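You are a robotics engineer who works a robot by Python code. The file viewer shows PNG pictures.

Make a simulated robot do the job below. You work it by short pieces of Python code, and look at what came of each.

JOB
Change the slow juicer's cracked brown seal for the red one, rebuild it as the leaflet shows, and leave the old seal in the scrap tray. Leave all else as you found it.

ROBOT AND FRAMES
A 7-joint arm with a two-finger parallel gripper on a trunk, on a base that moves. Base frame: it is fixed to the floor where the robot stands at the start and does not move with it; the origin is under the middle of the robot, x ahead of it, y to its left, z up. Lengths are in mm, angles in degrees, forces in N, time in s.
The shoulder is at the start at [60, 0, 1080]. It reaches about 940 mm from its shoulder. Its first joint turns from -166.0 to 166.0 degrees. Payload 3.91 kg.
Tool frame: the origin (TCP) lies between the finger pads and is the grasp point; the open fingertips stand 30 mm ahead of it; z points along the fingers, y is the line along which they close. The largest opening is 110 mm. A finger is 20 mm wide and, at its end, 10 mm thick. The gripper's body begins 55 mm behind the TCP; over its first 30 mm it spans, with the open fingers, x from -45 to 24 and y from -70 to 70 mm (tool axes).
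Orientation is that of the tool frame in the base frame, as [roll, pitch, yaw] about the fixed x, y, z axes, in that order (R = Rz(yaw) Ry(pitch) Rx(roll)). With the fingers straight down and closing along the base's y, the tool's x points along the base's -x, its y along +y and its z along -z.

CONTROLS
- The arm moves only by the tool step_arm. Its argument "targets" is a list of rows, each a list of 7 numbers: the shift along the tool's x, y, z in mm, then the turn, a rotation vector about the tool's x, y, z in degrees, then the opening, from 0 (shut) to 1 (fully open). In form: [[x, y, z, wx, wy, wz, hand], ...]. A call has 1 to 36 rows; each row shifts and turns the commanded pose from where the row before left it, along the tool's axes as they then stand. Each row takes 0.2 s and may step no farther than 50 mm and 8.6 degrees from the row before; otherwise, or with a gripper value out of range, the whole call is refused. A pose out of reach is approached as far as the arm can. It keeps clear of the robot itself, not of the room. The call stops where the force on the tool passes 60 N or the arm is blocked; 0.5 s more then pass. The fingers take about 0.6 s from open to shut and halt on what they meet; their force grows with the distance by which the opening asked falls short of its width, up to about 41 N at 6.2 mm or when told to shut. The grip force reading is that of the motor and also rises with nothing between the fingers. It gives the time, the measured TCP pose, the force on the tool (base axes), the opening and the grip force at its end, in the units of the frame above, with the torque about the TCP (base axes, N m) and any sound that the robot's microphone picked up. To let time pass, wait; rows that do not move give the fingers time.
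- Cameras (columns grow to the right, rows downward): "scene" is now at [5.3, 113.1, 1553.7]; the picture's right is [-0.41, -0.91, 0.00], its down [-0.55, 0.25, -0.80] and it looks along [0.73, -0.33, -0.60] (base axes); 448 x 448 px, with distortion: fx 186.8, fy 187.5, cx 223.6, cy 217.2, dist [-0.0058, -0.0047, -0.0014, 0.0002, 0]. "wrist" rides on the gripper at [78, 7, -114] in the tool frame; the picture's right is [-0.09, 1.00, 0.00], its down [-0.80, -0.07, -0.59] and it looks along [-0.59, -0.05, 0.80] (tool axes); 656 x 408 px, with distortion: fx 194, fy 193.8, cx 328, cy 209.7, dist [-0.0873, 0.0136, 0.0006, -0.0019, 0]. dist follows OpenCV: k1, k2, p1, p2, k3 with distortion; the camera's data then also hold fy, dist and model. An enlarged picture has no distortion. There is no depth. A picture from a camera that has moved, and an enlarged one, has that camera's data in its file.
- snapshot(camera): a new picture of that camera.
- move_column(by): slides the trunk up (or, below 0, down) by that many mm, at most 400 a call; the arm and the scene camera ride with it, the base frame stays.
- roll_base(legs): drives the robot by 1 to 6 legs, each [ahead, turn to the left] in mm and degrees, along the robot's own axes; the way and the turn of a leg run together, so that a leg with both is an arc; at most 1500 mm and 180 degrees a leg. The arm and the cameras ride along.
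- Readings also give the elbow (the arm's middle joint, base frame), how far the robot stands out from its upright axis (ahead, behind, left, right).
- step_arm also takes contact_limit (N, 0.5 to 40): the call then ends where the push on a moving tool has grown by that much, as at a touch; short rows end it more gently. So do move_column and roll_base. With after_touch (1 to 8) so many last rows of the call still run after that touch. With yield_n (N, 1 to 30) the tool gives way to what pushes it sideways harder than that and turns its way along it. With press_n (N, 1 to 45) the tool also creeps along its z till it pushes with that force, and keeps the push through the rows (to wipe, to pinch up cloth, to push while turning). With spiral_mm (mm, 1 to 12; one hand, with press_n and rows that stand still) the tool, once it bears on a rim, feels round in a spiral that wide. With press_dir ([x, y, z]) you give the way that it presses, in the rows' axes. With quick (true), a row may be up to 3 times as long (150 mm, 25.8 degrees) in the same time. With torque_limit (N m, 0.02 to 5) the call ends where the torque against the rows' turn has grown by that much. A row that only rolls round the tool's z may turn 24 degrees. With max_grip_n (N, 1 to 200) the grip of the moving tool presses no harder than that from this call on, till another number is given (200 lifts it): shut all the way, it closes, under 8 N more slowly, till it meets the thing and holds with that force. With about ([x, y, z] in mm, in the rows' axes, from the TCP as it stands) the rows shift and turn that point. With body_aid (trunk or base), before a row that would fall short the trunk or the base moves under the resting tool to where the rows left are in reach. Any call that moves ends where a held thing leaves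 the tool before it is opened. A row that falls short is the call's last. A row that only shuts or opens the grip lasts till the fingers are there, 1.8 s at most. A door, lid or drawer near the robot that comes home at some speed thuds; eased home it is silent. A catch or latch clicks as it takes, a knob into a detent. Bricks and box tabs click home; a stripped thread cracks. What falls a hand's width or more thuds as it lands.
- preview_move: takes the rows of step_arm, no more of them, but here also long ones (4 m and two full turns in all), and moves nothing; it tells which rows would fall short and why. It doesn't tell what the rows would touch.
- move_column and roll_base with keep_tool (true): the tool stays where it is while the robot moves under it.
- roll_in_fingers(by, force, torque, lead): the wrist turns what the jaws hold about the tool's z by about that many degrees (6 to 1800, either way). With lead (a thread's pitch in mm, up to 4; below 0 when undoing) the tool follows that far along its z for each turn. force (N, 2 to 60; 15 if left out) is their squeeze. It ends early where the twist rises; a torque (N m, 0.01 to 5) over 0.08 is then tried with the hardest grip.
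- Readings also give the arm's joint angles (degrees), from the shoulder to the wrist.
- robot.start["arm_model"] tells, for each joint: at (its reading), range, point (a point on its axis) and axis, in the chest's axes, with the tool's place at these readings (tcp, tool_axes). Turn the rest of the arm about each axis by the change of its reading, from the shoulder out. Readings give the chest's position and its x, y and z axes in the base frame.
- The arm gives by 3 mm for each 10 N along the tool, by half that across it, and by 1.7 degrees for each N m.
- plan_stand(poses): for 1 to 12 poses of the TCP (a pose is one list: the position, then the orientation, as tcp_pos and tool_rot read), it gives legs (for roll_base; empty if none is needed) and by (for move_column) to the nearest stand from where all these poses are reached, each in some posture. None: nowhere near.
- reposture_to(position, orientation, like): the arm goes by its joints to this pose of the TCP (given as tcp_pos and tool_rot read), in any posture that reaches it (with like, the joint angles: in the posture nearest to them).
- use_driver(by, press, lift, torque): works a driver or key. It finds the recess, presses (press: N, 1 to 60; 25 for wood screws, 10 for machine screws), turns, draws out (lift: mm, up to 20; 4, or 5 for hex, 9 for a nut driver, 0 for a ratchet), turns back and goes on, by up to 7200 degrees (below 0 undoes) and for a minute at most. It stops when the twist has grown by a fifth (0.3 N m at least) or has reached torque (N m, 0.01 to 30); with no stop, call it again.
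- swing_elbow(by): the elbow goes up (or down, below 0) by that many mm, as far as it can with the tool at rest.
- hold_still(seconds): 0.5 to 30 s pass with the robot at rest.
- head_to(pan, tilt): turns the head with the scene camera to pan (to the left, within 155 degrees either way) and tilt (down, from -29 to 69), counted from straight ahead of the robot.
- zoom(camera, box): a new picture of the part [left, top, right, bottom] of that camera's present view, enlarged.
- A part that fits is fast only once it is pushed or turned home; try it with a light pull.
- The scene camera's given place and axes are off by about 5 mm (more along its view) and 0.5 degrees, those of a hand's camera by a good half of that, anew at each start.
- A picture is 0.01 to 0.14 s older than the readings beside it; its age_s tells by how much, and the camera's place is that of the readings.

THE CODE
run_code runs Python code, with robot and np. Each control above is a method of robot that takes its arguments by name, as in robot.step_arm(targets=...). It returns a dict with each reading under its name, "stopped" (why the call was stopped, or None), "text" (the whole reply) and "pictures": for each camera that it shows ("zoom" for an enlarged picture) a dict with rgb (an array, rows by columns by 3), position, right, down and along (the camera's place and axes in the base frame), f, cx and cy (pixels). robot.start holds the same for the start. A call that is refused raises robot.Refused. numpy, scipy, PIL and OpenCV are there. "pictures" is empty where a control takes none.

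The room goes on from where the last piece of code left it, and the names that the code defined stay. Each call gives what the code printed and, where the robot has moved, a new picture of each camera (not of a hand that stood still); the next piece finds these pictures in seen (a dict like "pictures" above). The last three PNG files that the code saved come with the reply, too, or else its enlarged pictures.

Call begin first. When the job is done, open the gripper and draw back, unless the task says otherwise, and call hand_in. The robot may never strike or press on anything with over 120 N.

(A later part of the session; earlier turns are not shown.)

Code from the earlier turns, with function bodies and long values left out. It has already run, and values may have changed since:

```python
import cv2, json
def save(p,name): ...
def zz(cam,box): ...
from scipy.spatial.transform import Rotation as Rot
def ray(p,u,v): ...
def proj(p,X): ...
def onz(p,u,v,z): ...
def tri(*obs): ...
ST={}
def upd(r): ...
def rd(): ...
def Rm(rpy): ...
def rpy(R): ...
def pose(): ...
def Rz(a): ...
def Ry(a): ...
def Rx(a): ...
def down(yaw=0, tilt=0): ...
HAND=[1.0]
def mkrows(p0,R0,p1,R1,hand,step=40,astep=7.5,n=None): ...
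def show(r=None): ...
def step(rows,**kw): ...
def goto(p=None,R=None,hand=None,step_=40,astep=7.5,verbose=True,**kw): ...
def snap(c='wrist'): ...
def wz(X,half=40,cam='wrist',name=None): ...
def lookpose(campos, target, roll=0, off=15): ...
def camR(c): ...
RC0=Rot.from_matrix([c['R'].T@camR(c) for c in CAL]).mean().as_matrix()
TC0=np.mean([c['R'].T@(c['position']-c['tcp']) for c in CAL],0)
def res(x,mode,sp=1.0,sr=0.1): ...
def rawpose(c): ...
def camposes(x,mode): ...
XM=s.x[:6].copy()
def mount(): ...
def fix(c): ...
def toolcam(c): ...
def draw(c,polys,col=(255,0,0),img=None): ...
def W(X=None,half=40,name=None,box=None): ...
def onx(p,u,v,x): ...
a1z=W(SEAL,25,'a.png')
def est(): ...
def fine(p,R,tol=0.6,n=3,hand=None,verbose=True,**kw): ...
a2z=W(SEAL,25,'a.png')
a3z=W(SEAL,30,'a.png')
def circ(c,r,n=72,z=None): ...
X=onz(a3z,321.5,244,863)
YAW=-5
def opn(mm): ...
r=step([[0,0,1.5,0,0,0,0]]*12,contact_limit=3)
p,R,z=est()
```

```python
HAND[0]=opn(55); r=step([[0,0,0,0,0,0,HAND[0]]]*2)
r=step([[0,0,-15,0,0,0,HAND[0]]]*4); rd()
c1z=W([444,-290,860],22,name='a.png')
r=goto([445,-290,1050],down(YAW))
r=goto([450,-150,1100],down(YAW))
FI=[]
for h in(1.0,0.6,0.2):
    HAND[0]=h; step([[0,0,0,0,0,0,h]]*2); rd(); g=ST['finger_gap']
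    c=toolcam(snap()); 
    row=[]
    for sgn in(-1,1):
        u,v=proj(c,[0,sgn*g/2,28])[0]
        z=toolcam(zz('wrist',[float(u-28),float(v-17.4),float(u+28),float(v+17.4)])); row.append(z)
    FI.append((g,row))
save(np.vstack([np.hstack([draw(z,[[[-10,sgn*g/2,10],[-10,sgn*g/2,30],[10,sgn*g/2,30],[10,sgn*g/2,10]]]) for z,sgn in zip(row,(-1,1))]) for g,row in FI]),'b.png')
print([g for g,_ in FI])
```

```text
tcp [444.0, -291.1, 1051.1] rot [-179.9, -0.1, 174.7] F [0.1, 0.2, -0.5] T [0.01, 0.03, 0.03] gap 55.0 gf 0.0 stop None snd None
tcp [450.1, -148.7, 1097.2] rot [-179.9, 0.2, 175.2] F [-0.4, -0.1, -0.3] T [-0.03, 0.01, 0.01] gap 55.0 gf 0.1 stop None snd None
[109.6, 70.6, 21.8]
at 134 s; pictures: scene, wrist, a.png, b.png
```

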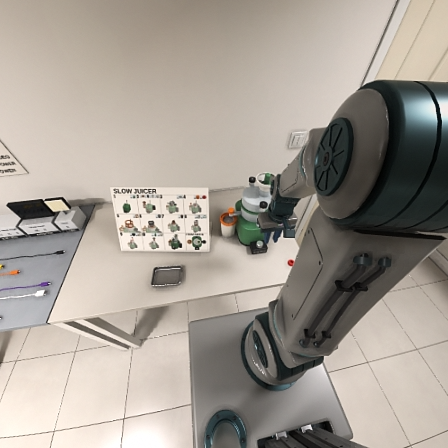

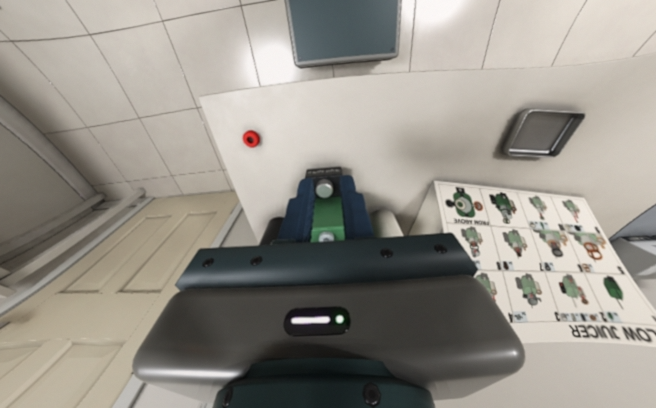

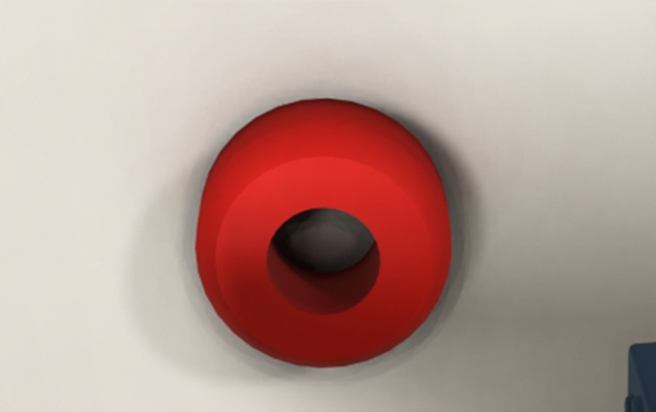

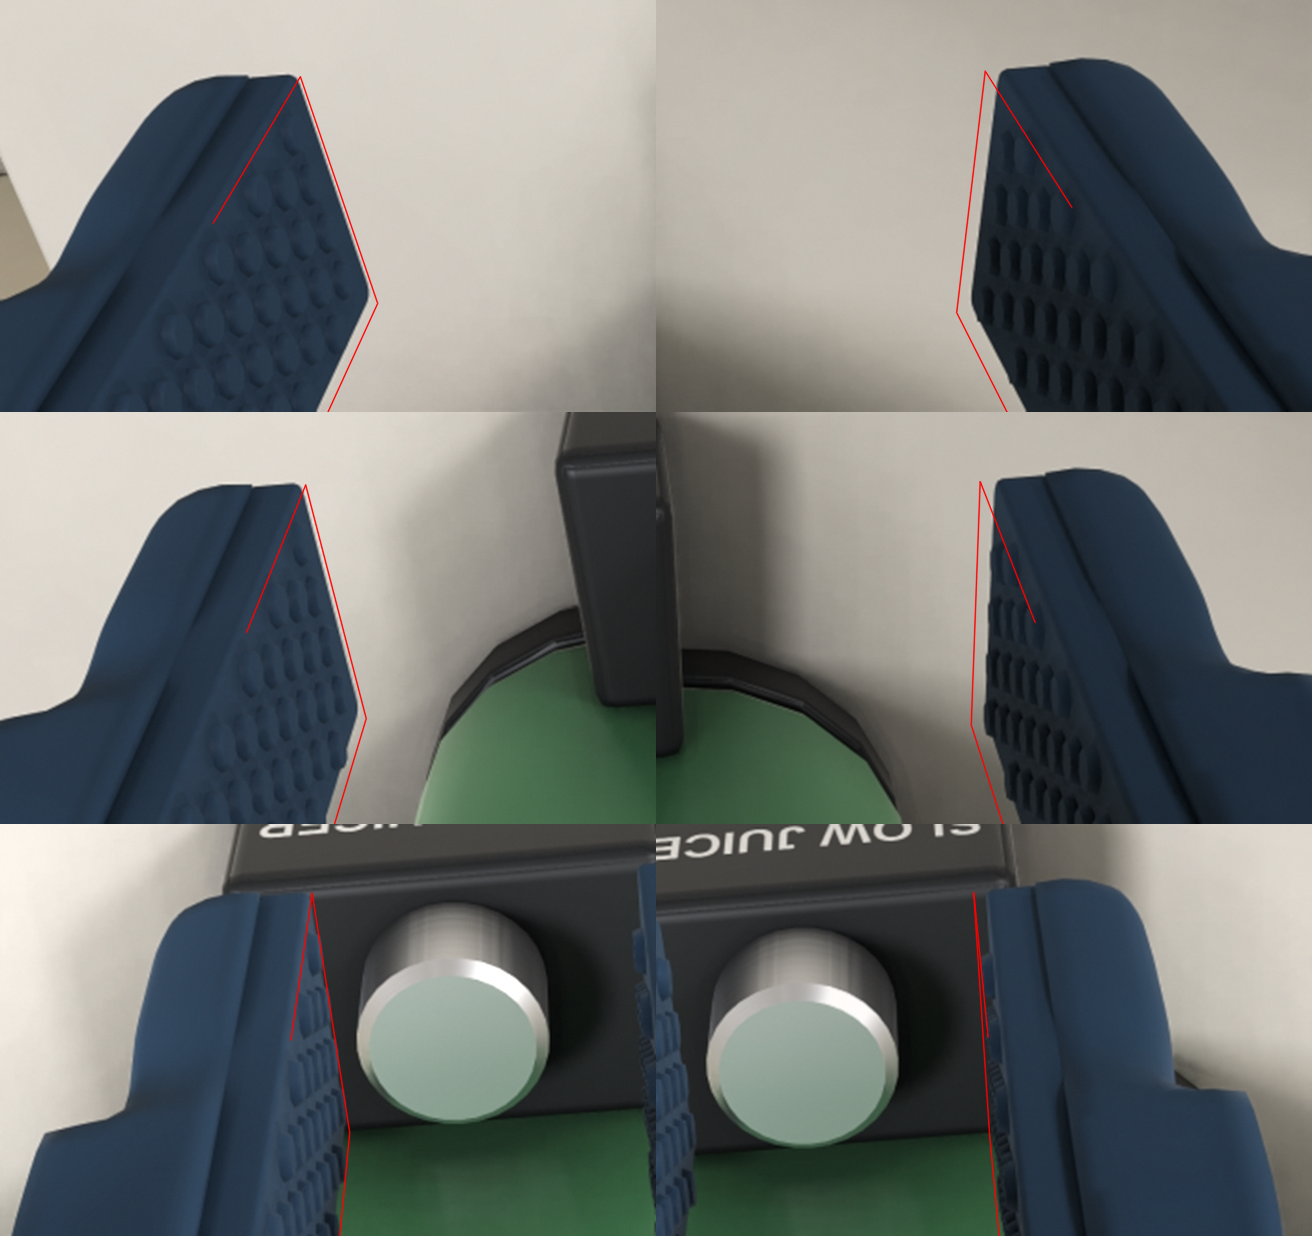

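```python
XM[:3]+=RC0.T@np.array([0,-0.4,0]); print(mount()[1])
PARK={'red':onz(c1z,323,261,861.5)}; print(PARK)
JC=np.array([672,-180,1100.])
HAND[0]=1
V=[]
def view(campos,target,roll=0,off=12,halfs=(60,),name=None):
    p,R=lookpose(campos,target,roll,off); r=goto(p,R); rd()
    return [W(target,h) for h in halfs]
goto([430,-170,1150],down(YAW,20))
V+=view([340,-150,1160],[672,-180,1100],off=20,halfs=(55,))
V.append(W([587,-171,1100],12)); 
save(np.vstack([np.rot90(v['rgb'],2) for v in V]),'a.png'); print(ST['joint angles'])
```

```text
[  81.1    8.3 -112.1]
{'red': array([ 445.7, -290.5,  861.5])}
tcp [429.8, -170.0, 1149.2] rot [179.6, 19.9, 175.1] F [-0.3, 0.1, 0.6] T [-0.01, -0.01, -0.01] gap 109.8 gf 0.1 stop None snd None
tcp [440.1, -169.7, 1153.9] rot [179.8, 28.0, 175.3] F [-0.3, -0.4, 0.0] T [0.02, 0.0, 0.0] gap 109.8 gf 0.2 stop None snd None
[-8.2, -19.1, -31.3, 146.6, 3.3, 24.0, -26.7]
at 136 s; pictures: scene, wrist, a.png
```

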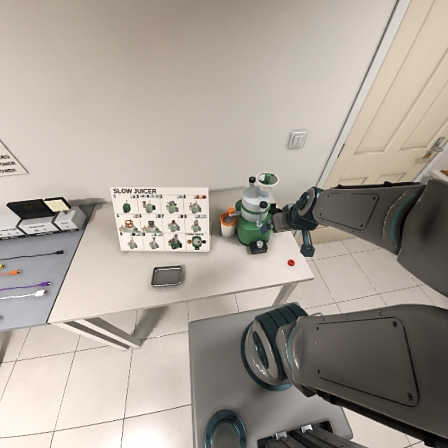

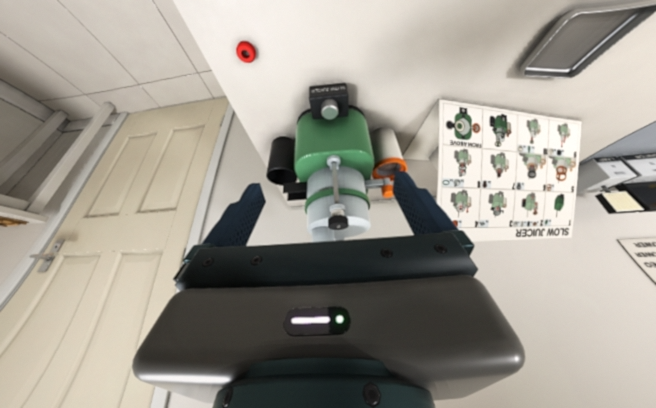

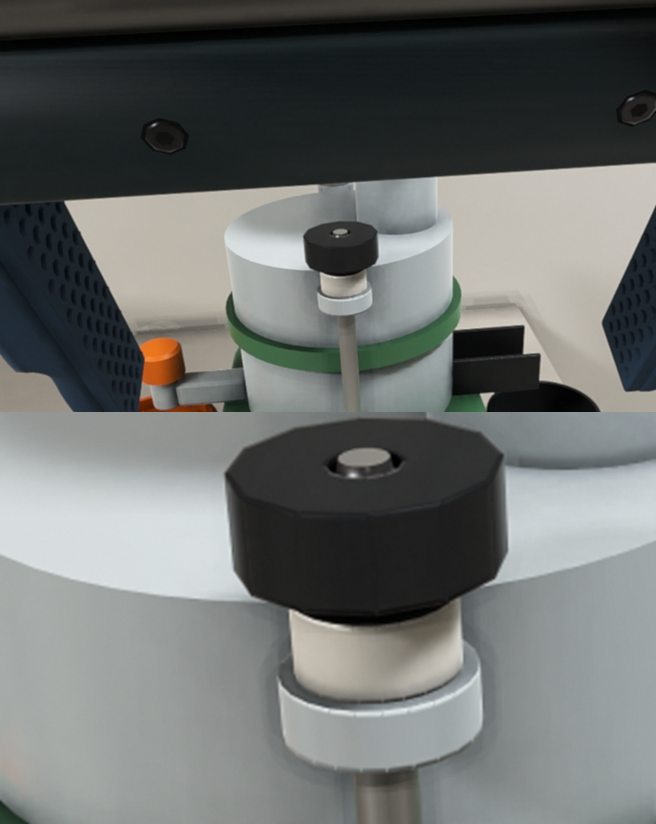

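```python
goto([480,-170,1290],down(YAW,20))
V+=view([470,-160,1330],[672,-185,1120],off=15,halfs=(55,)); V.append(W([587,-171,1105],12)); 
goto([640,-185,1290],down(YAW,10))
V+=view([620,-185,1400],[672,-185,1100],off=5,halfs=(55,)); V.append(W([587,-171,1105],12)); V.append(W([757,-190,1105],12)); V.append(W([668,-215,1190],25))
save(np.vstack([np.hstack([np.rot90(v['rgb'],2) for v in V[i:i+2]]) for i in(2,4,6)]),'a.png'); print(ST['joint angles'])
```

```text
tcp [480.0, -168.9, 1290.5] rot [179.9, 19.9, 174.7] F [-0.3, -0.2, -0.2] T [-0.02, -0.01, 0.01] gap 109.8 gf 0.1 stop None snd None
tcp [591.8, -183.3, 1267.3] rot [180.0, 29.1, 172.8] F [-0.7, 0.1, 0.2] T [0.02, 0.02, 0.01] gap 109.8 gf 0.0 stop None snd None
tcp [638.8, -184.4, 1290.5] rot [179.9, 10.1, 175.1] F [-0.4, 0.2, -0.2] T [0.01, -0.02, 0.0] gap 109.8 gf 0.0 stop None snd None
tcp [708.2, -191.0, 1292.6] rot [-179.6, 4.6, 179.8] F [-0.8, 0.0, -0.8] T [0.0, 0.0, 0.01] gap 109.8 gf 0.1 stop None snd None
[-1.5, 27.2, -20.5, 67.9, 10.6, 81.9, -22.2]
at 141 s; pictures: scene, wrist, a.png
```

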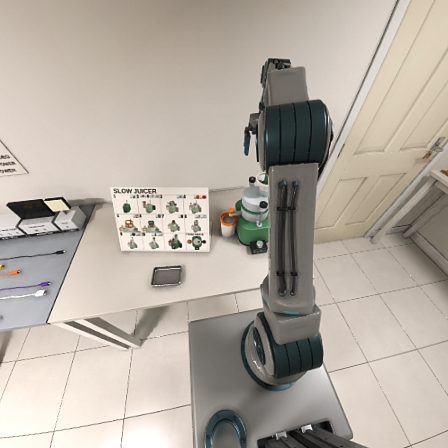

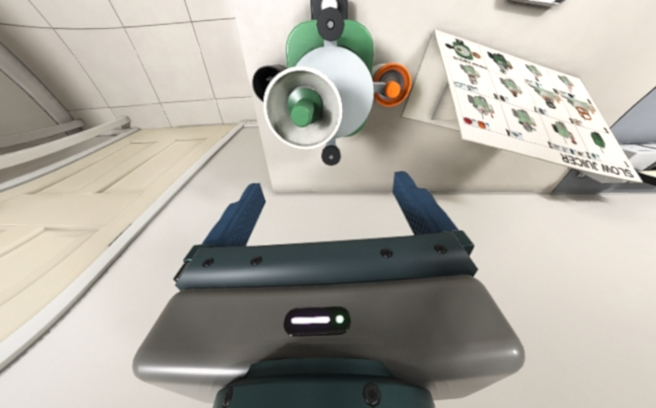

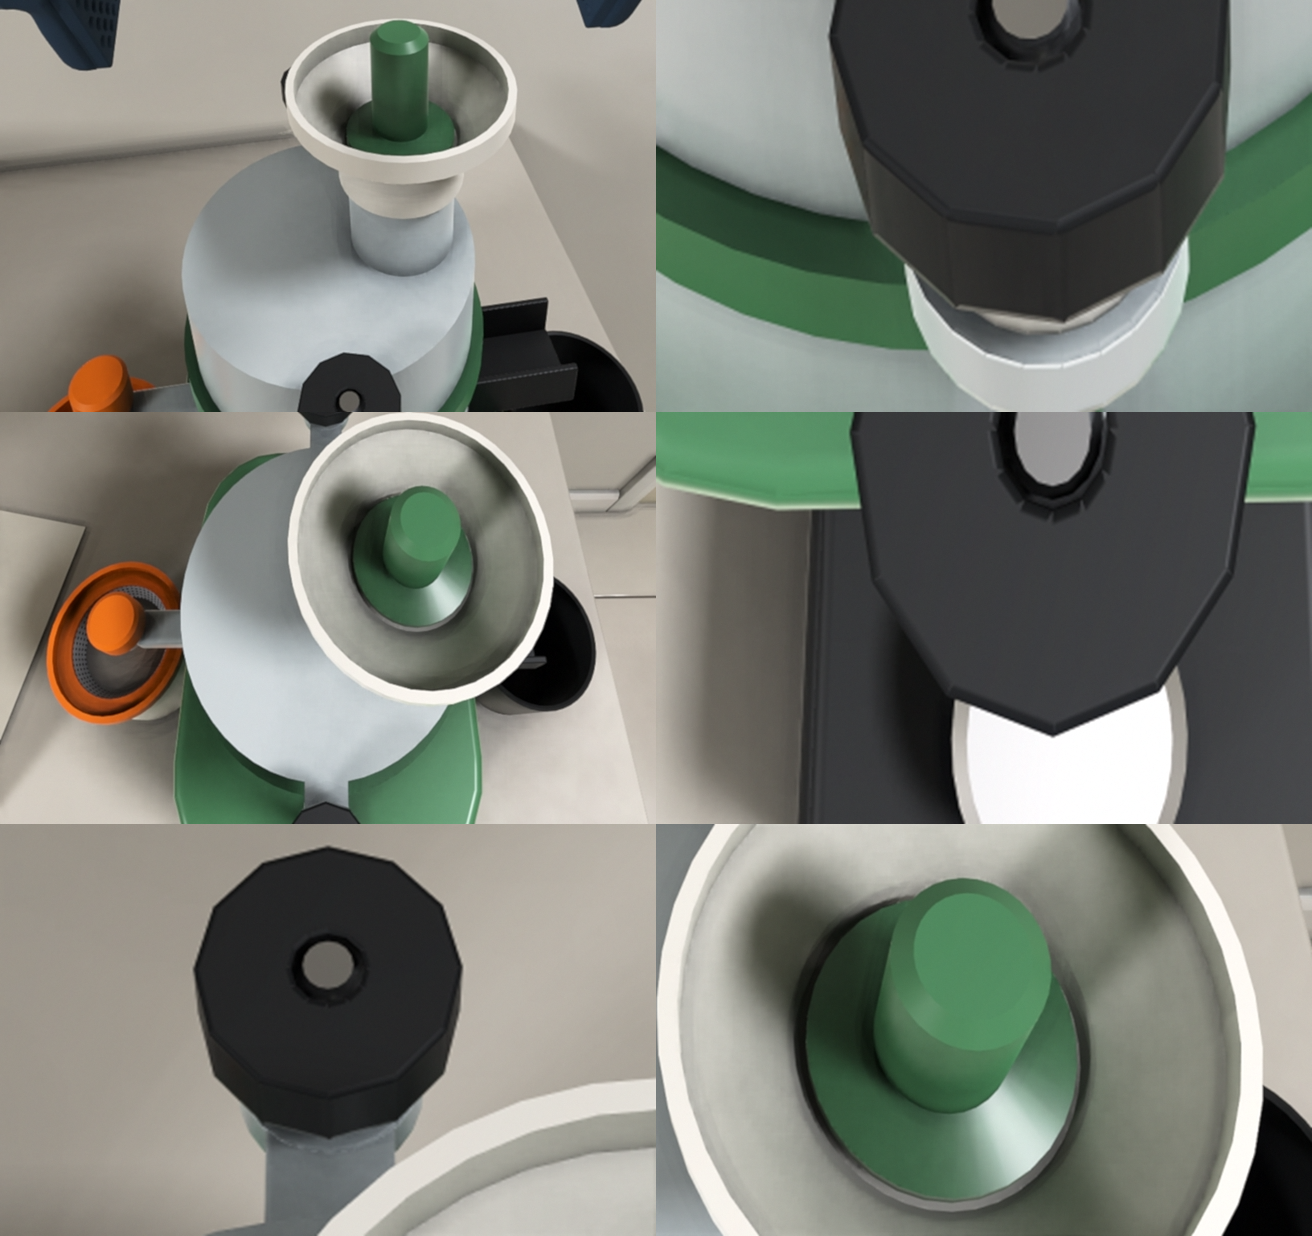

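```python
def flip(c):
    if c.get('flipped'): return c
    c=dict(c);H,Wd=c['rgb'].shape[:2]
    c.update(rgb=np.rot90(c['rgb'],2).copy(),right=-np.array(c['right']),down=-np.array(c['down']),cx=Wd-1-c['cx'],cy=H-1-c['cy'],flipped=True); return c
def Z(X,half=40,name=None):
    c=flip(W(X,half))
    if name: save(c,name)
    return c
def sheet(L,name,n=2):
    L=[l['rgb'] if isinstance(l,dict) else l for l in L]
    h=max(l.shape[0] for l in L);w=max(l.shape[1] for l in L)
    L=[np.pad(l,((0,h-l.shape[0]),(0,w-l.shape[1]),(0,0))) for l in L]
    while len(L)%n: L.append(np.zeros_like(L[0]))
    save(np.vstack([np.hstack(L[i:i+n]) for i in range(0,len(L),n)]),name)
V=[flip(v) for v in V]
print('pusher',tri((V[2],399,35),(V[7],965-656,951-824)))
print('front rod',tri((V[1],364,456-412),(V[2],349,401),(V[5],1052-656,437-412),(V[3],1029-656,8)))
PF=tri((V[1],364,456-412),(V[2],349,401),(V[5],1052-656,437-412),(V[3],1029-656,8))[0]
PR=onz(V[6],328,965-824,PF[2]); print(PR,np.linalg.norm(PR-PF),(PR+PF)/2,np.degrees(np.arctan2(*(PR-PF)[1::-1])))
JC=(PR+PF)/2
goto([650,-60,1300],down(-45,10))
p,R=lookpose([630,110,1290],[672,-185,1110],0,12); print(p); goto(p,R); rd()
VL=[Z([672,-185,1120],50),Z(PF-[0,0,12],12),Z(PR-[0,0,12],12),Z([668,-215,1160],25)]
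sheet(VL,'a.png'); print(ST['joint angles'])
```

```text
pusher (array([ 673.7, -215.4, 1184.8]), [0.4, 0.4])
front rod (array([ 593.1, -176.6, 1111.9]), [0.9, 0.3, 0.2, 0.7])
[ 756.6 -190.7 1111.9] 164.04936269931596 [ 674.9 -183.6 1111.9] -4.954688431260207
tcp [649.4, -62.5, 1299.7] rot [179.9, 9.9, 135.0] F [0.1, -0.1, -0.1] T [-0.01, 0.02, 0.0] gap 109.8 gf 0.0 stop None snd None
[ 642.3  -26.1 1269. ]
tcp [642.1, -24.1, 1269.4] rot [179.6, 47.0, 98.5] F [0.1, 0.6, 0.8] T [-0.02, 0.01, 0.01] gap 109.8 gf 0.1 stop None snd None
[-51.4, 20.1, -35.0, 95.7, -36.8, 75.1, 106.4]
at 145 s; pictures: scene, wrist, a.png
```

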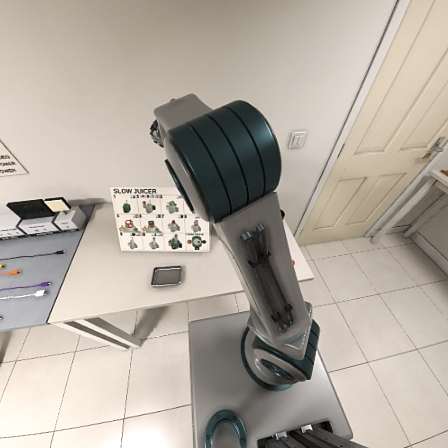

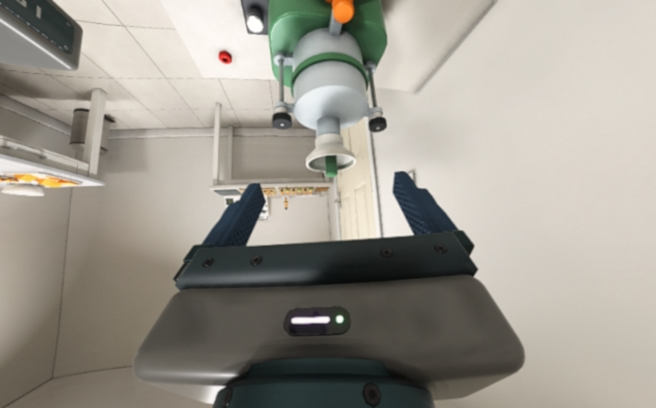

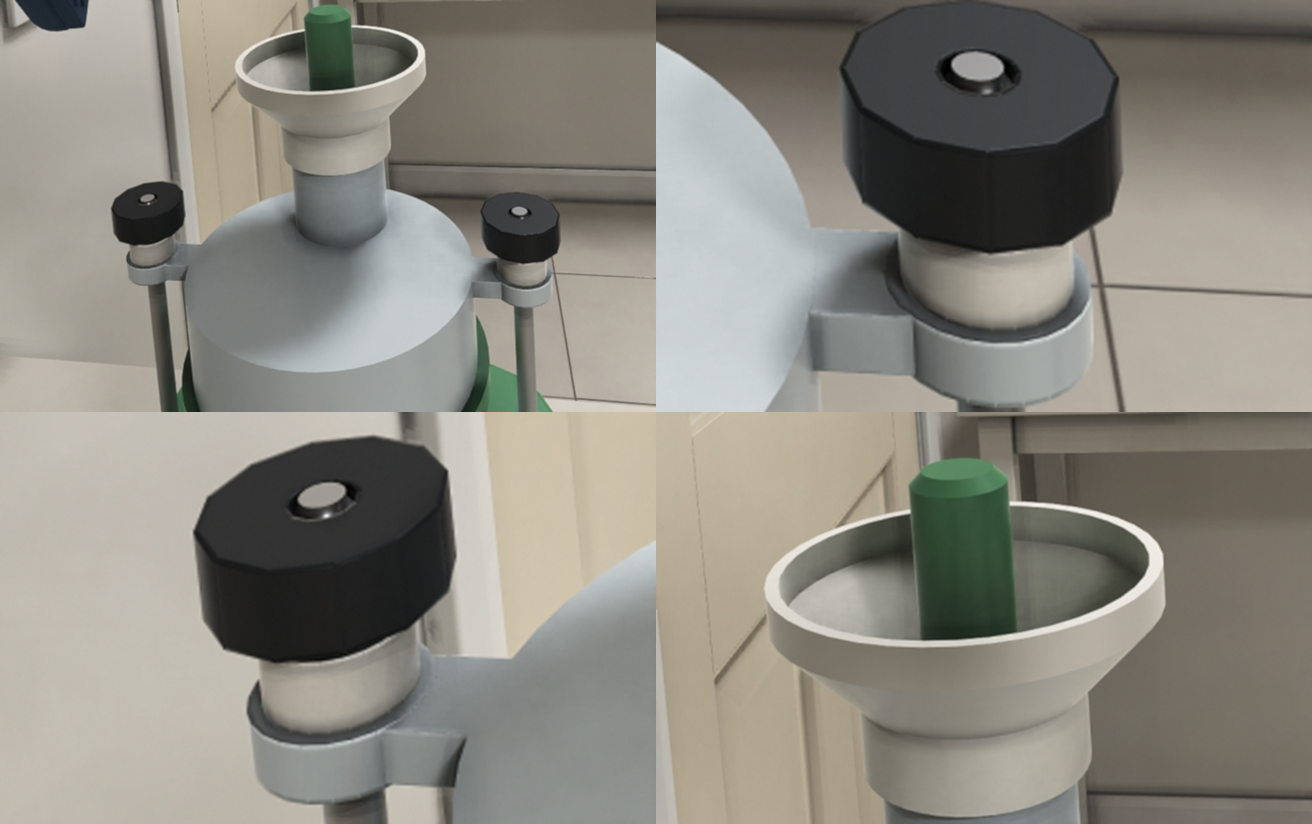

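```python
def sil(c,u,v,ax):
    o,d=ray(c,u,v); t=((np.array(ax[:2])-o[:2])@d[:2])/(d[:2]@d[:2]); X=o+t*d
    return round(float(np.linalg.norm(X[:2]-ax[:2])),1),round(float(X[2]),1)
def oncyl(c,u,v,ax,r,far=False):
    o,d=ray(c,u,v); q=o[:2]-np.array(ax[:2]); A=d[:2]@d[:2];B=q@d[:2];C=q@q-r*r
    t=(-B+(1 if far else -1)*np.sqrt(max(B*B-A*C,0)))/A
    return round(float((o+t*d)[2]),1)
PF,e=tri((V[1],364,456-412),(V[5],1052-656,437-412),(V[3],1029-656,8),(VL[1],977-656,66)); print(PF,e)
PR,e=tri((V[6],328,965-824),(VL[2],322,496-412)); print(PR,e)
PP,e=tri((V[2],399,35),(V[7],965-656,951-824),(VL[3],957-656,469-412)); print(PP,e)
JC=(PF+PR)/2; print(JC,np.degrees(np.arctan2(*(PR-PF)[1::-1])),np.linalg.norm(PR-PF))
c=VL[1];o=656
print('nut',sil(c,842-o,70,PF),sil(c,1118-o,78,PF),'top',oncyl(c,990-o,151,PF,15),'bot',oncyl(c,990-o,251,PF,15))
print('spacer',sil(c,900-o,260,PF),sil(c,1074-o,265,PF),'bot',oncyl(c,990-o,330,PF,10))
print('ear',sil(c,1091-o,300,PF),oncyl(c,1000-o,343,PF,12),oncyl(c,1000-o,404,PF,12))
c=V[1];o=412
print('nut',sil(c,226,482-o,PF),sil(c,506,470-o,PF),'top',oncyl(c,365,515-o,PF,15),'bot',oncyl(c,365,614-o,PF,15))
print('spacer',sil(c,291,640-o,PF),sil(c,462,640-o,PF),'top',oncyl(c,375,629-o,PF,10),'bot',oncyl(c,378,702-o,PF,10))
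print('ear',sil(c,279,680-o,PF),sil(c,482,672-o,PF),oncyl(c,380,712-o,PF,12),oncyl(c,382,771-o,PF,12),'rod',sil(c,357,800-o,PF),sil(c,420,800-o,PF))
c=VL[3]
def q(u,v): return u-656,v-412
print('pusher',sil(c,*q(910,490),PP),sil(c,*q(1008,482),PP))
print('funnel',sil(c,*q(766,595),PP),sil(c,*q(1163,562),PP),'top',oncyl(c,*q(965,641),PP,39),'band',oncyl(c,*q(965,682),PP,39),'neck',sil(c,*q(865,760),PP),sil(c,*q(1091,745),PP),oncyl(c,*q(975,738),PP,23),oncyl(c,*q(980,816),PP,23))
c=VL[0]
print('chute',sil(c,296,205,PP),sil(c,386,205,PP),oncyl(c,340,246,PP,19))
print('lid',sil(c,187,290,JC),sil(c,474,280,JC),oncyl(c,335,372,JC,57))
c=V[0]
print('lid',sil(c,225,245,JC),sil(c,453,225,JC),'ring',sil(c,227,305,JC),sil(c,461,290,JC),oncyl(c,320,350,JC,62),oncyl(c,320,372,JC,62),oncyl(c,320,268,JC,57))
```

```text
[ 593.2 -176.6 1111.7] [0.9, 0.2, 0.6, 0.3]
[ 756.6 -190.8 1111.3] [0.2, 0.2]
[ 672.1 -215.  1187.2] [1.1, 1.1, 0.8]
[ 674.9 -183.7 1111.5] -4.953855595926982 164.06582435142371
nut (15.5, 1110.4) (15.9, 1111.3) top 1110.3 bot 1098.3
spacer (9.8, 1086.3) (10.2, 1087.2) bot 1085.1
ear (11.9, 1083.1) 1085.0 1077.4
nut (15.0, 1110.5) (16.8, 1109.7) top 1110.9 bot 1099.2
spacer (9.2, 1090.1) (10.7, 1088.6) top 1095.1 bot 1085.9
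ear (11.1, 1085.2) (12.9, 1084.3) 1085.6 1078.1 rod (3.0, 1068.3) (4.6, 1067.6)
pusher (10.2, 1184.1) (11.3, 1184.2)
funnel (43.2, 1165.0) (44.1, 1165.2) top 1164.9 band 1156.5 neck (24.8, 1123.8) (25.8, 1122.8) 1137.0 1119.8
chute (20.8, 1094.7) (21.9, 1090.7) 1083.5
lid (60.4, 1086.6) (62.4, 1077.8) 1080.1
lid (60.9, 1082.0) (62.8, 1084.6) ring (64.6, 1047.4) (67.4, 1046.4) 1042.7 1029.9 1084.6
at 145 s; pictures: none, as the robot has not moved
```

```python
R0=down(YAW)
goto([650,-100,1320],down(-45,15))
goto([PP[0],PP[1],1290],R0,hand=opn(38))
z=fine([PP[0],PP[1],1230],R0,n=2)
c=Z(PP,25); save(draw(c,[circ(PP,8.2),circ([*PP[:2],1184],10.7),circ([*PP[:2],1166],43.7)]),'a.png'); cP=c
print(ST['joint angles'])
```

```text
tcp [649.6, -101.0, 1319.9] rot [179.9, 15.1, 134.8] F [0.4, 1.0, 0.3] T [0.0, 0.01, 0.0] gap 109.8 gf 0.0 stop None snd None
tcp [673.0, -215.6, 1290.6] rot [179.6, -0.3, 175.0] F [-0.8, -0.2, -0.3] T [-0.02, 0.0, 0.0] gap 83.0 gf 0.0 stop None snd None
at [ 671.2 -216.3 1229.6] err [-0.9 -1.2 -0.4] ang 0.48 F [0.7, -0.2, 0.0] gap 37.9
[-2.2, 26.5, -24.4, 79.9, 10.8, 76.1, -21.9]
at 153 s; pictures: scene, wrist, a.png
```

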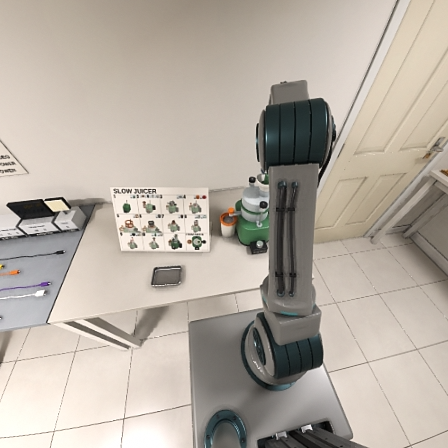

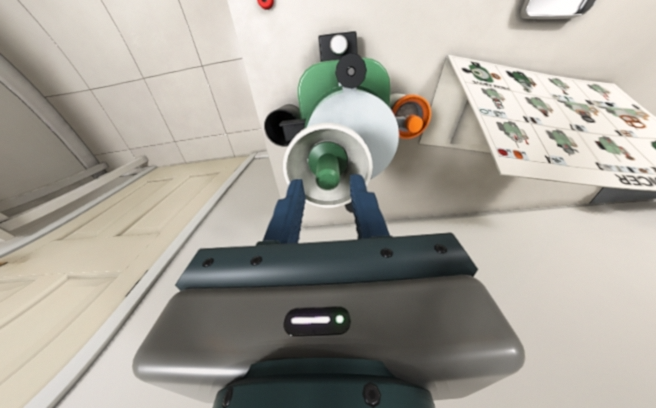

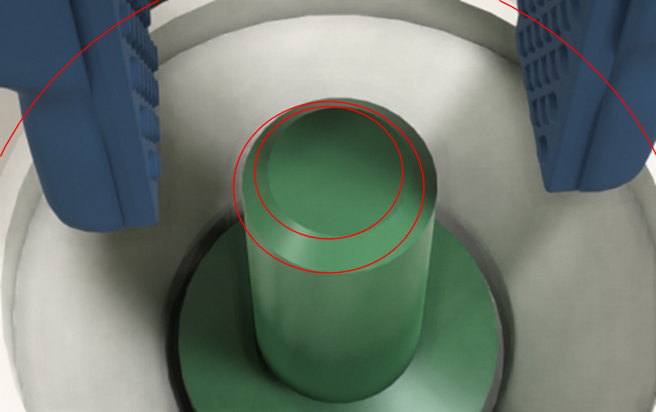

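```python
def ortho(c,cen,z,size=30,res=0.1):
    n=int(2*size/res); g=(np.arange(n)-n/2+0.5)*res
    # picture: up = +x, right = -y
    X=np.stack([cen[0]-g[:,None]+0*g[None,:],cen[1]-g[None,:]+0*g[:,None],np.full((n,n),z)],-1).reshape(-1,3)
    if 'dist' in c: uv=proj(c,X)
    else:
        q=(X-c['position'])@np.stack([c['right'],c['down'],c['along']],1); uv=np.c_[q[:,0]/q[:,2]*c['f']+c['cx'],q[:,1]/q[:,2]*c['f']+c['cy']]
    uv=uv.reshape(n,n,2).astype(np.float32)
    return cv2.remap(c['rgb'],uv[...,0],uv[...,1],cv2.INTER_CUBIC)
def withpose(raw,p,R):
    c=dict(raw);Rc,t=mount();Rw=R@Rc;c.update(position=p+R@t,right=Rw[:,0],down=Rw[:,1],along=Rw[:,2]);return c
pc,Rc_,_=est(); res_=[];ref=None
for d in ([0,0,0],[2,0,0],[0,2,0],[-2,0,0],[0,-2,0],[0,0,-5],[0,0,5],[0,0,0],[0,0,0],[0.5,0,0],[0.5,0,0],[0,0.5,0],[0,0.5,0]):
    step([[*d,0,0,0,HAND[0]]]); pc=pc+Rc_@np.array(d); rd()
    raw=wz(PP,22); Rr=camR(raw)@RC0.T; f=fix(raw)
    out=[]
    for c in (withpose(raw,raw['tcp'],raw['R']),withpose(raw,raw['position']-Rr@TC0,Rr),f,withpose(raw,pc,Rc_)):
        im=cv2.cvtColor(ortho(c,PP,1186,16,0.05),cv2.COLOR_RGB2GRAY)
        if ref is None: ref=im[80:-80,80:-80]
        m=cv2.matchTemplate(im,ref,cv2.TM_CCOEFF_NORMED); _,_,_,l=cv2.minMaxLoc(m)
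        out+=[-(l[1]-80)*.05,-(l[0]-80)*.05]
    res_.append(out); print(d,np.round(out,2).tolist(),ST['tool_rot'])
print(np.std(res_,0).round(2).tolist())
```

```text
[0, 0, 0] [0.0, 0.0, -1.75, -0.6, -0.9, -0.3, -0.9, -0.25] [-179.9, -0.3, 174.6]
[2, 0, 0] [0.15, 0.85, -1.4, 1.05, -0.65, 0.95, -0.75, 0.35] [-179.9, -0.3, 174.6]
[0, 2, 0] [-0.55, 0.8, -0.85, 0.8, -0.7, 0.8, -0.2, 0.15] [-179.9, -0.3, 174.6]
[-2, 0, 0] [0.55, 0.2, -1.2, -0.65, -0.3, -0.25, -1.2, 0.25] [-179.9, -0.3, 174.6]
[0, -2, 0] [-1.75, 0.55, -1.55, 0.2, -1.65, 0.4, -0.9, -0.55] [-179.9, -0.3, 174.6]
[0, 0, -5] [-0.2, -0.4, -1.0, -0.2, -0.6, -0.3, -0.7, 0.25] [-179.9, -0.2, 174.6]
[0, 0, 5] [-0.05, 0.4, -1.4, 0.5, -0.75, 0.45, -0.7, 0.25] [-179.9, -0.3, 174.6]
[0, 0, 0] [-0.1, 0.45, -1.45, 0.5, -0.8, 0.45, -0.75, 0.3] [-179.9, -0.3, 174.6]
[0, 0, 0] [-0.1, 0.45, -1.45, 0.5, -0.75, 0.5, -0.75, 0.3] [-179.9, -0.3, 174.6]
[0.5, 0, 0] [-0.1, 0.45, -1.45, 0.5, -0.8, 0.5, -1.25, 0.35] [-179.9, -0.3, 174.6]
[0.5, 0, 0] [-0.15, 1.3, -0.35, -0.6, -0.25, 0.35, -0.85, 0.1] [-179.9, -0.3, 174.6]
[0, 0.5, 0] [-0.15, 1.35, -0.3, -0.6, -0.25, 0.4, -0.8, 0.6] [-179.9, -0.3, 174.6]
[0, 0.5, 0] [-1.1, 0.3, -1.65, 0.15, -1.35, 0.25, -1.0, 0.1] [-179.9, -0.3, 174.6]
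[0.56, 0.46, 0.45, 0.57, 0.39, 0.38, 0.25, 0.28]
at 166 s; pictures: scene, wrist, 345_zoom.png, 349_zoom.png, 353_zoom.png
```

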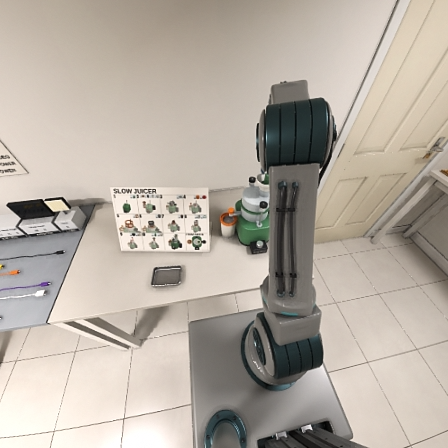

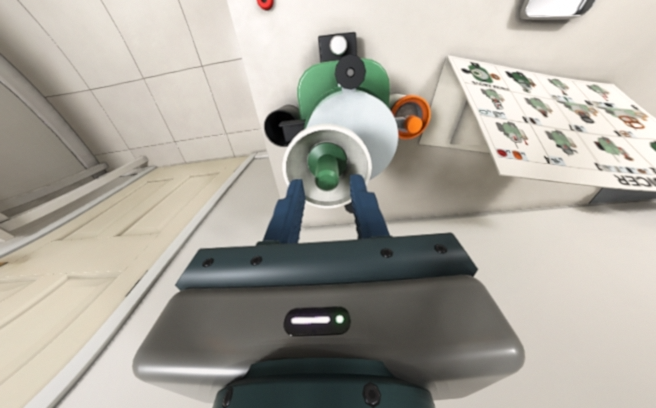

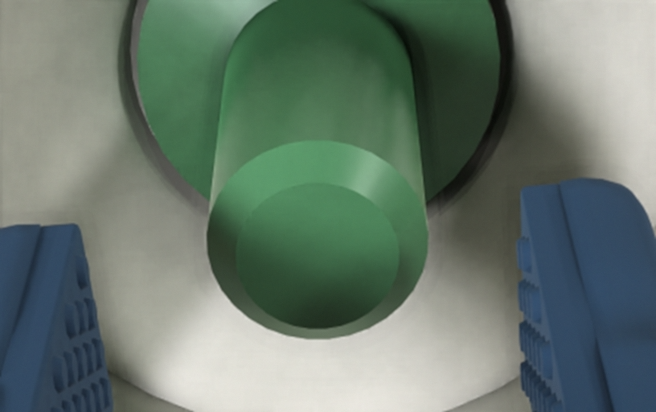

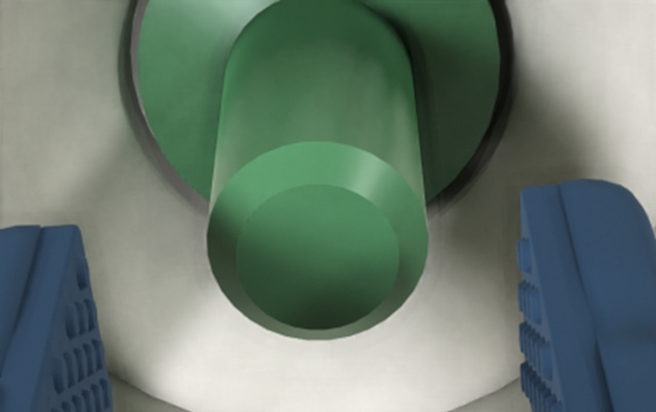

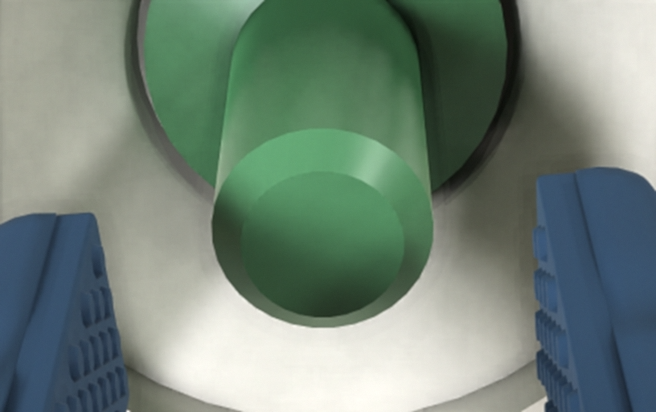

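```python
K={}
def kreset():
    rd(); z=fix(wraw()); K.update(p=z['pt'].copy(),R=z['Rt'].copy(),P=np.eye(3)*0.3,Pr=0.06,last=z['tcp'].copy())
def wraw():
    r=robot.snapshot(camera='wrist'); upd({k:v for k,v in r.items() if k in('tcp_pos','tool_rot')}); z=r['pictures']['wrist']; z['tcp'],z['R']=pose(); return z
def kmeas(p,R,var):
    if np.linalg.norm(np.array(ST['force']))>3.5: return
    if np.linalg.norm(p-K['p'])>4+3*np.sqrt(np.trace(K['P'])): print('!! filter jump',p-K['p']); K['P']+=np.eye(3)*100
    G=K['P']@np.linalg.inv(K['P']+np.eye(3)*var); K['p']=K['p']+G@(p-K['p']); K['P']=(np.eye(3)-G)@K['P']
    dv=Rot.from_matrix(R@K['R'].T).as_rotvec()
    if np.degrees(np.linalg.norm(dv))>1.5: print('!! rot jump',np.degrees(dv)); K['Pr']+=10
    g=K['Pr']/(K['Pr']+0.04); K['R']=Rot.from_rotvec(g*dv).as_matrix()@K['R']; K['Pr']*=(1-g)
def settle():
    rd(); z=fix(wraw())
    if np.linalg.norm(z['tcp']-K['last'])>0.25: kmeas(z['pt'],z['Rt'],0.3); K['last']=z['tcp'].copy()
    return z
LOG=[]
def step(rows,**kw):
    rows=[[float(x) for x in r] for r in rows]
    r=upd(robot.step_arm(targets=rows,**kw)); HAND[0]=rows[-1][6]
    p=K['p'].copy();R=K['R'].copy();L=0;A=0;path=[(p.copy(),R.copy())]
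    for w in rows:
        p=p+R@np.array(w[:3]); R=R@Rot.from_rotvec(w[3:6],degrees=True).as_matrix(); L+=np.linalg.norm(w[:3]);A+=np.linalg.norm(w[3:6]);path.append((p.copy(),R.copy()))
    special=any(k in kw for k in('press_n','yield_n','spiral_mm','about','after_touch','torque_limit'))
    pm,Rm_=pose()
    if special or (r['stopped'] and (A>1 or 'row\'s line' not in r['stopped'])):
        K.update(p=pm,R=Rm_,P=np.eye(3)*1.0,Pr=0.1)
    elif r['stopped']:
        d=p-K['p'];d/=max(np.linalg.norm(d),1e-6); K['p']=K['p']+d*((pm-K['p'])@d); K['P']=K['P']+np.outer(d,d)*1.0+np.eye(3)*0.02
    else:
        K.update(p=p,R=R,P=K['P']+np.eye(3)*((0.002*L)**2+0.005),Pr=K['Pr']+0.0005)
    for k in r:
        if k not in KNOWN: print('  >>',k,r[k])
    return r
KNOWN=set(robot.start.keys())|{"joints allow a turn about the tool's z of"}
def mv(p=None,R=None,hand=None,s=35,a=7.5,q=False,**kw):
    p=K['p'].copy() if p is None else np.array(p,float); R=K['R'].copy() if R is None else R
    if hand is not None: HAND[0]=hand
    rows=mkrows(K['p'],K['R'],p,R,HAND[0],s,a)
    for i in range(0,len(rows),36):
        r=step(rows[i:i+36],**kw)
        if r['stopped']: break
    z=settle()
    if not q or r['stopped']: print('K',K['p'],'read',z['pt'],ST['tool_rot'],'F',ST['force'],'gap',ST['finger_gap'],ST['finger_force'],('STOP '+r['stopped'][:70]) if r['stopped'] else '')
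    return r
def rel(d,**kw): return mv(K['p']+np.array(d,float),**kw)
def grip(h,force=None,n=2):
    kw={} if force is None else {'max_grip_n':force}
    r=step([[0,0,0,0,0,0,h]]*n,**kw); settle(); print('gap',ST['finger_gap'],'gf',ST['finger_force'],'F',ST['force'],'T',ST['wrist_torque'],r['stopped'] or ''); return r
def fix2(raw):
    """camera pose: position from filter/readings, rotation from readings"""
    f=fix(raw); pt=0.6*K['p']+0.4*f['pt'] if (np.linalg.norm(K['p']-f['pt'])<2.5 and np.linalg.norm(ST['force'])<3) else f['pt']
    c=withpose(raw,pt,f['Rt']); c.update(pt=pt,Rt=f['Rt'],fixed=True); return c
def Z(X,half=40,name=None):
    c=flip(fix2(wz(X,half)))
    if name: save(c,name)
    return c
def ZT_(Xt,half=30):
    """zoom on a point given in the tool frame"""
    return Z(K['p']+K['R']@np.array(Xt,float),half)
def intool(c):
    """same picture, with the camera in the tool frame"""
    d=dict(c);R=c['Rt'];d.update(position=R.T@(c['position']-c['pt']),right=R.T@c['right'],down=R.T@c['down'],along=R.T@c['along']);return d
kreset()
mv([PP[0],PP[1]-1,1235],R0); mv([PP[0],PP[1]-1,1225],R0)
c=Z(PP,25); 
im=ortho(c,PP,1187,20,0.1); save(im,'a.png'); print(PP)
```

```text
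K [ 672.5 -215.9 1234.5] read [ 673.  -215.7 1234.1] [-180.0, -0.4, 175.1] F [-0.1, -0.5, 0.2] gap 37.9 0.1 
K [ 672.  -215.6 1225.3] read [ 672.  -214.9 1225.9] [-179.7, 0.2, 175.1] F [0.9, -0.5, 0.3] gap 37.9 0.1 
[ 672.1 -215.  1187.2]
at 169 s; pictures: scene, wrist, a.png
```

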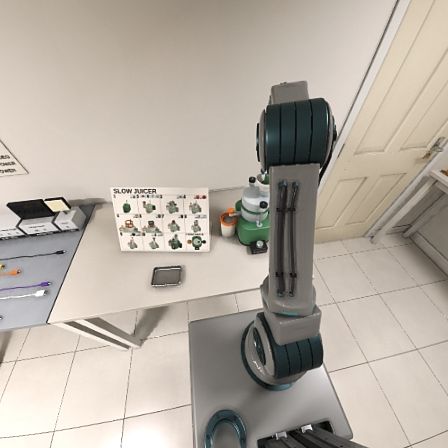

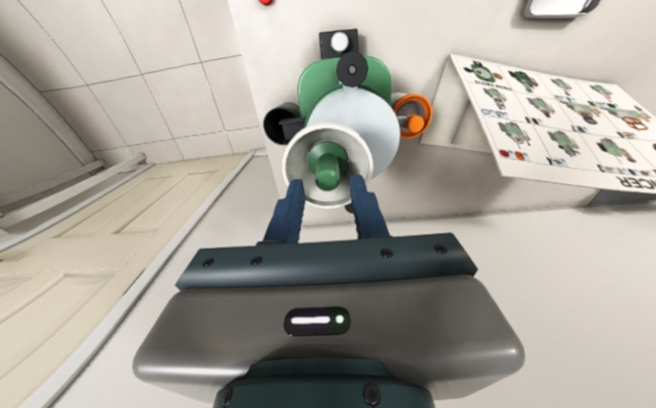

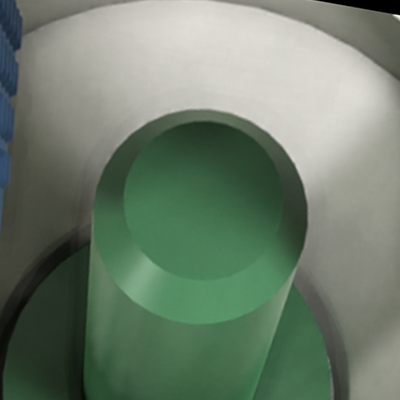

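```python
PP=np.array([672.1,-215.3,1187.2])
mv([PP[0],PP[1],1186],R0,contact_limit=6)
grip(0,20)
G={'pusher':(K['p'].copy(),K['R'].copy())}
r=rel([0,0,15],s=5,contact_limit=12)
g1=ZT_([0,0,30],40); save(g1,'a.png')
```

```text
K [ 672.  -215.2 1186.2] read [ 671.7 -214.8 1186.6] [-179.7, 0.2, 175.1] F [0.0, 0.7, 0.3] gap 37.9 0.1 
  >> mean force [-0.12, 0.03, 0.23]
gap 20.9 gf 19.7 F [-0.3, 0.0, -0.2] T [0.01, -0.02, 0.01] 
K [ 671.8 -215.3 1201.2] read [ 672.  -216.4 1201.3] [179.7, 0.3, 175.2] F [0.2, -0.8, -1.0] gap 20.9 19.8
at 175 s; pictures: scene, wrist, a.png
```

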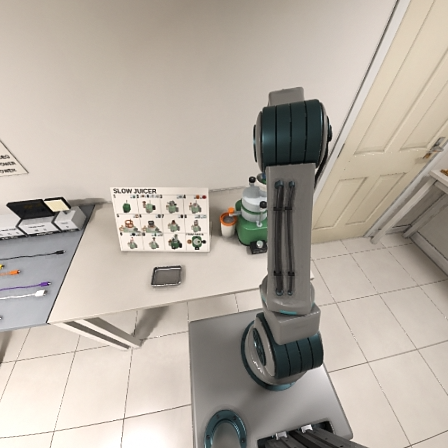

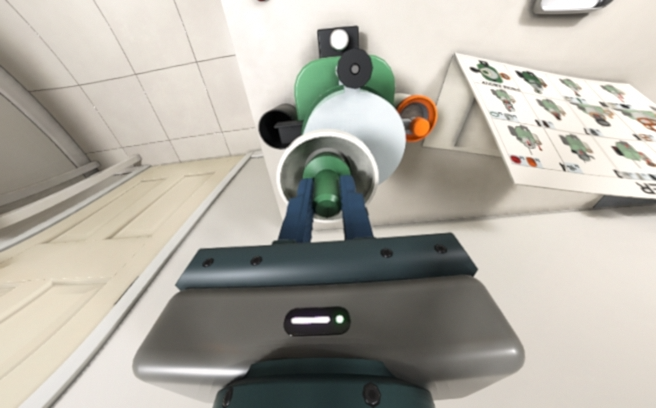

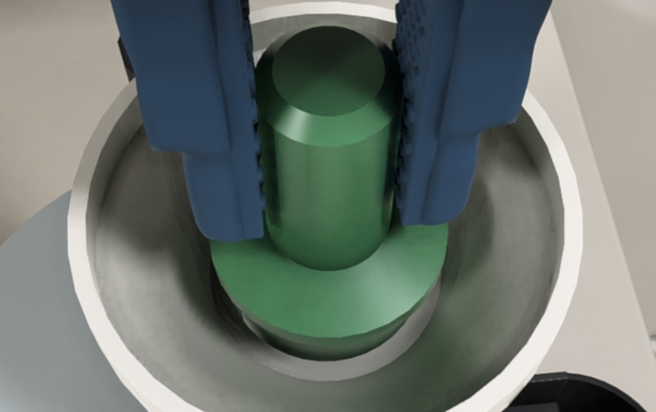

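```python
KNOWN.add('mean force')
r=rel([0,0,60],s=15,contact_limit=8)
r=rel([0,0,55],s=25)
g2=ZT_([0,0,70],45); save(g2,'a.png')
print(ST['elbow'],ST['joint angles'])
AM=robot.start['arm_model']
def fk(q):
    """joint points, tcp, R in chest axes"""
    T=np.eye(4);pts=[]
    for i in range(7):
        p=np.array(AM['point'][i]);a=np.array(AM['axis'][i]);a=a/np.linalg.norm(a)
        pts.append((T@np.r_[p,1])[:3])
        M=np.eye(4);M[:3,:3]=Rot.from_rotvec(a*(q[i]-AM['at'][i]),degrees=True).as_matrix();M[:3,3]=p-M[:3,:3]@p
        T=T@M
    return np.array(pts),(T@np.r_[AM['tcp'],1])[:3],T[:3,:3]@np.array(AM['tool_axes']).T
def fkw(q):
    C=np.array(ST['chest axes']).T;c=np.array(ST['chest position']);P,t,R=fk(q)
    return P@C.T+c,C@t+c,C@R
print(fkw(ST['joint angles']))
```

```text
K [ 671.9 -215.4 1261.4] read [ 671.9 -215.8 1261.9] [179.7, 0.3, 175.2] F [1.2, 0.3, -0.9] gap 20.9 20.1 
K [ 672.  -215.4 1316.5] read [ 672.4 -215.5 1317.2] [179.7, 0.3, 175.2] F [0.3, 0.3, -0.1] gap 20.9 20.3 
[354.4, -67.5, 1485.4] [-1.2, 25.8, -25.2, 66.7, 11.1, 89.5, -21.8]
(array([[ 159.7,  -36.9,  998.6],
       [ 159.7,  -36.9, 1158.6],
       [ 209.2,  -40. , 1261.2],
       [ 354.5,  -65.1, 1485.7],
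       [ 458. , -109. , 1522.3],
       [ 670.9, -215.5, 1520.9],
       [ 671.3, -215.1, 1450.9]]), array([ 672.1, -214.4, 1315.9]), array([[-1. ,  0.1,  0. ],
       [ 0.1,  1. ,  0. ],
       [-0. ,  0. , -1. ]]))
at 180 s; pictures: scene, wrist, a.png
```

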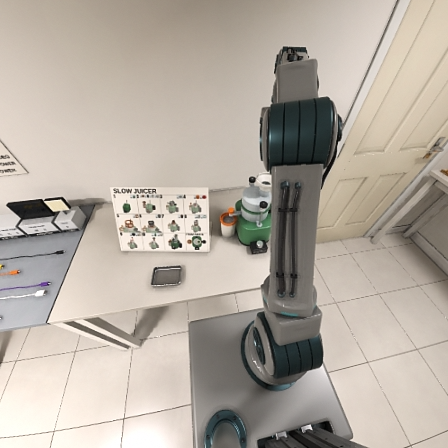

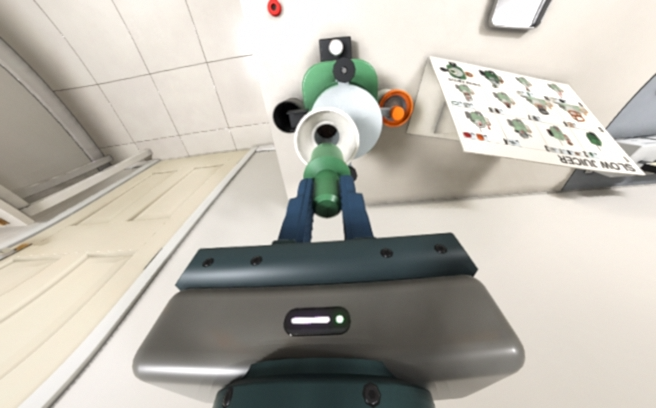

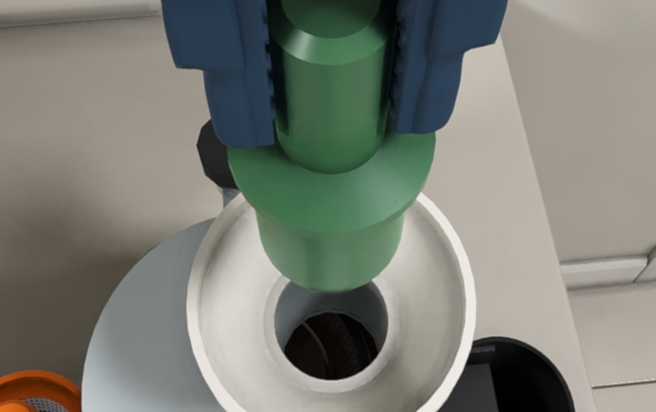

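```python
def tsil(c,u,v,ax=(0,0)): return sil(intool(c),u,v,np.array(ax,float))
def tcyl(c,u,v,r,ax=(0,0),far=False): return oncyl(intool(c),u,v,np.array(ax,float),r,far)
print(tsil(g2,228,158),tsil(g2,436,145),tsil(g2,260,240),tsil(g2,403,230),[tcyl(g2,331,291,r) for r in(15,16,17)],tcyl(g2,331,233,21))
mv([520,-100,1320],R0,s=45)
mv([470,200,1300],R0,s=45)
mv([540,560,1100],R0,s=45)
upd(robot.head_to(pan=25,tilt=45))
t=flip(fix2(wraw())); print(ST['joint angles'])
save(zz('scene',[60,150,260,350]),'a.png')
```

```text
(21.2, 47.9) (22.0, 40.3) (17.6, 99.0) (18.9, 89.7) [103.7, 100.5, 97.2] 48.2
K [ 519.8  -99.6 1320. ] read [ 519.5  -99.  1319.9] [179.9, 0.1, 174.9] F [0.1, -0.4, -0.5] gap 20.9 19.5 
K [ 469.7  199.1 1300.2] read [ 469.6  198.6 1300.4] [179.9, 0.1, 174.9] F [0.0, -0.1, -0.6] gap 20.9 20.1 
K [ 540.4  560.7 1100.9] read [ 540.6  560.9 1101.2] [179.9, 0.1, 175.0] F [0.0, -0.1, -0.6] gap 20.9 19.9 
[-60.2, 63.6, 8.0, 31.0, -7.1, 85.5, 64.5]
at 188 s; pictures: scene, wrist, a.png
```

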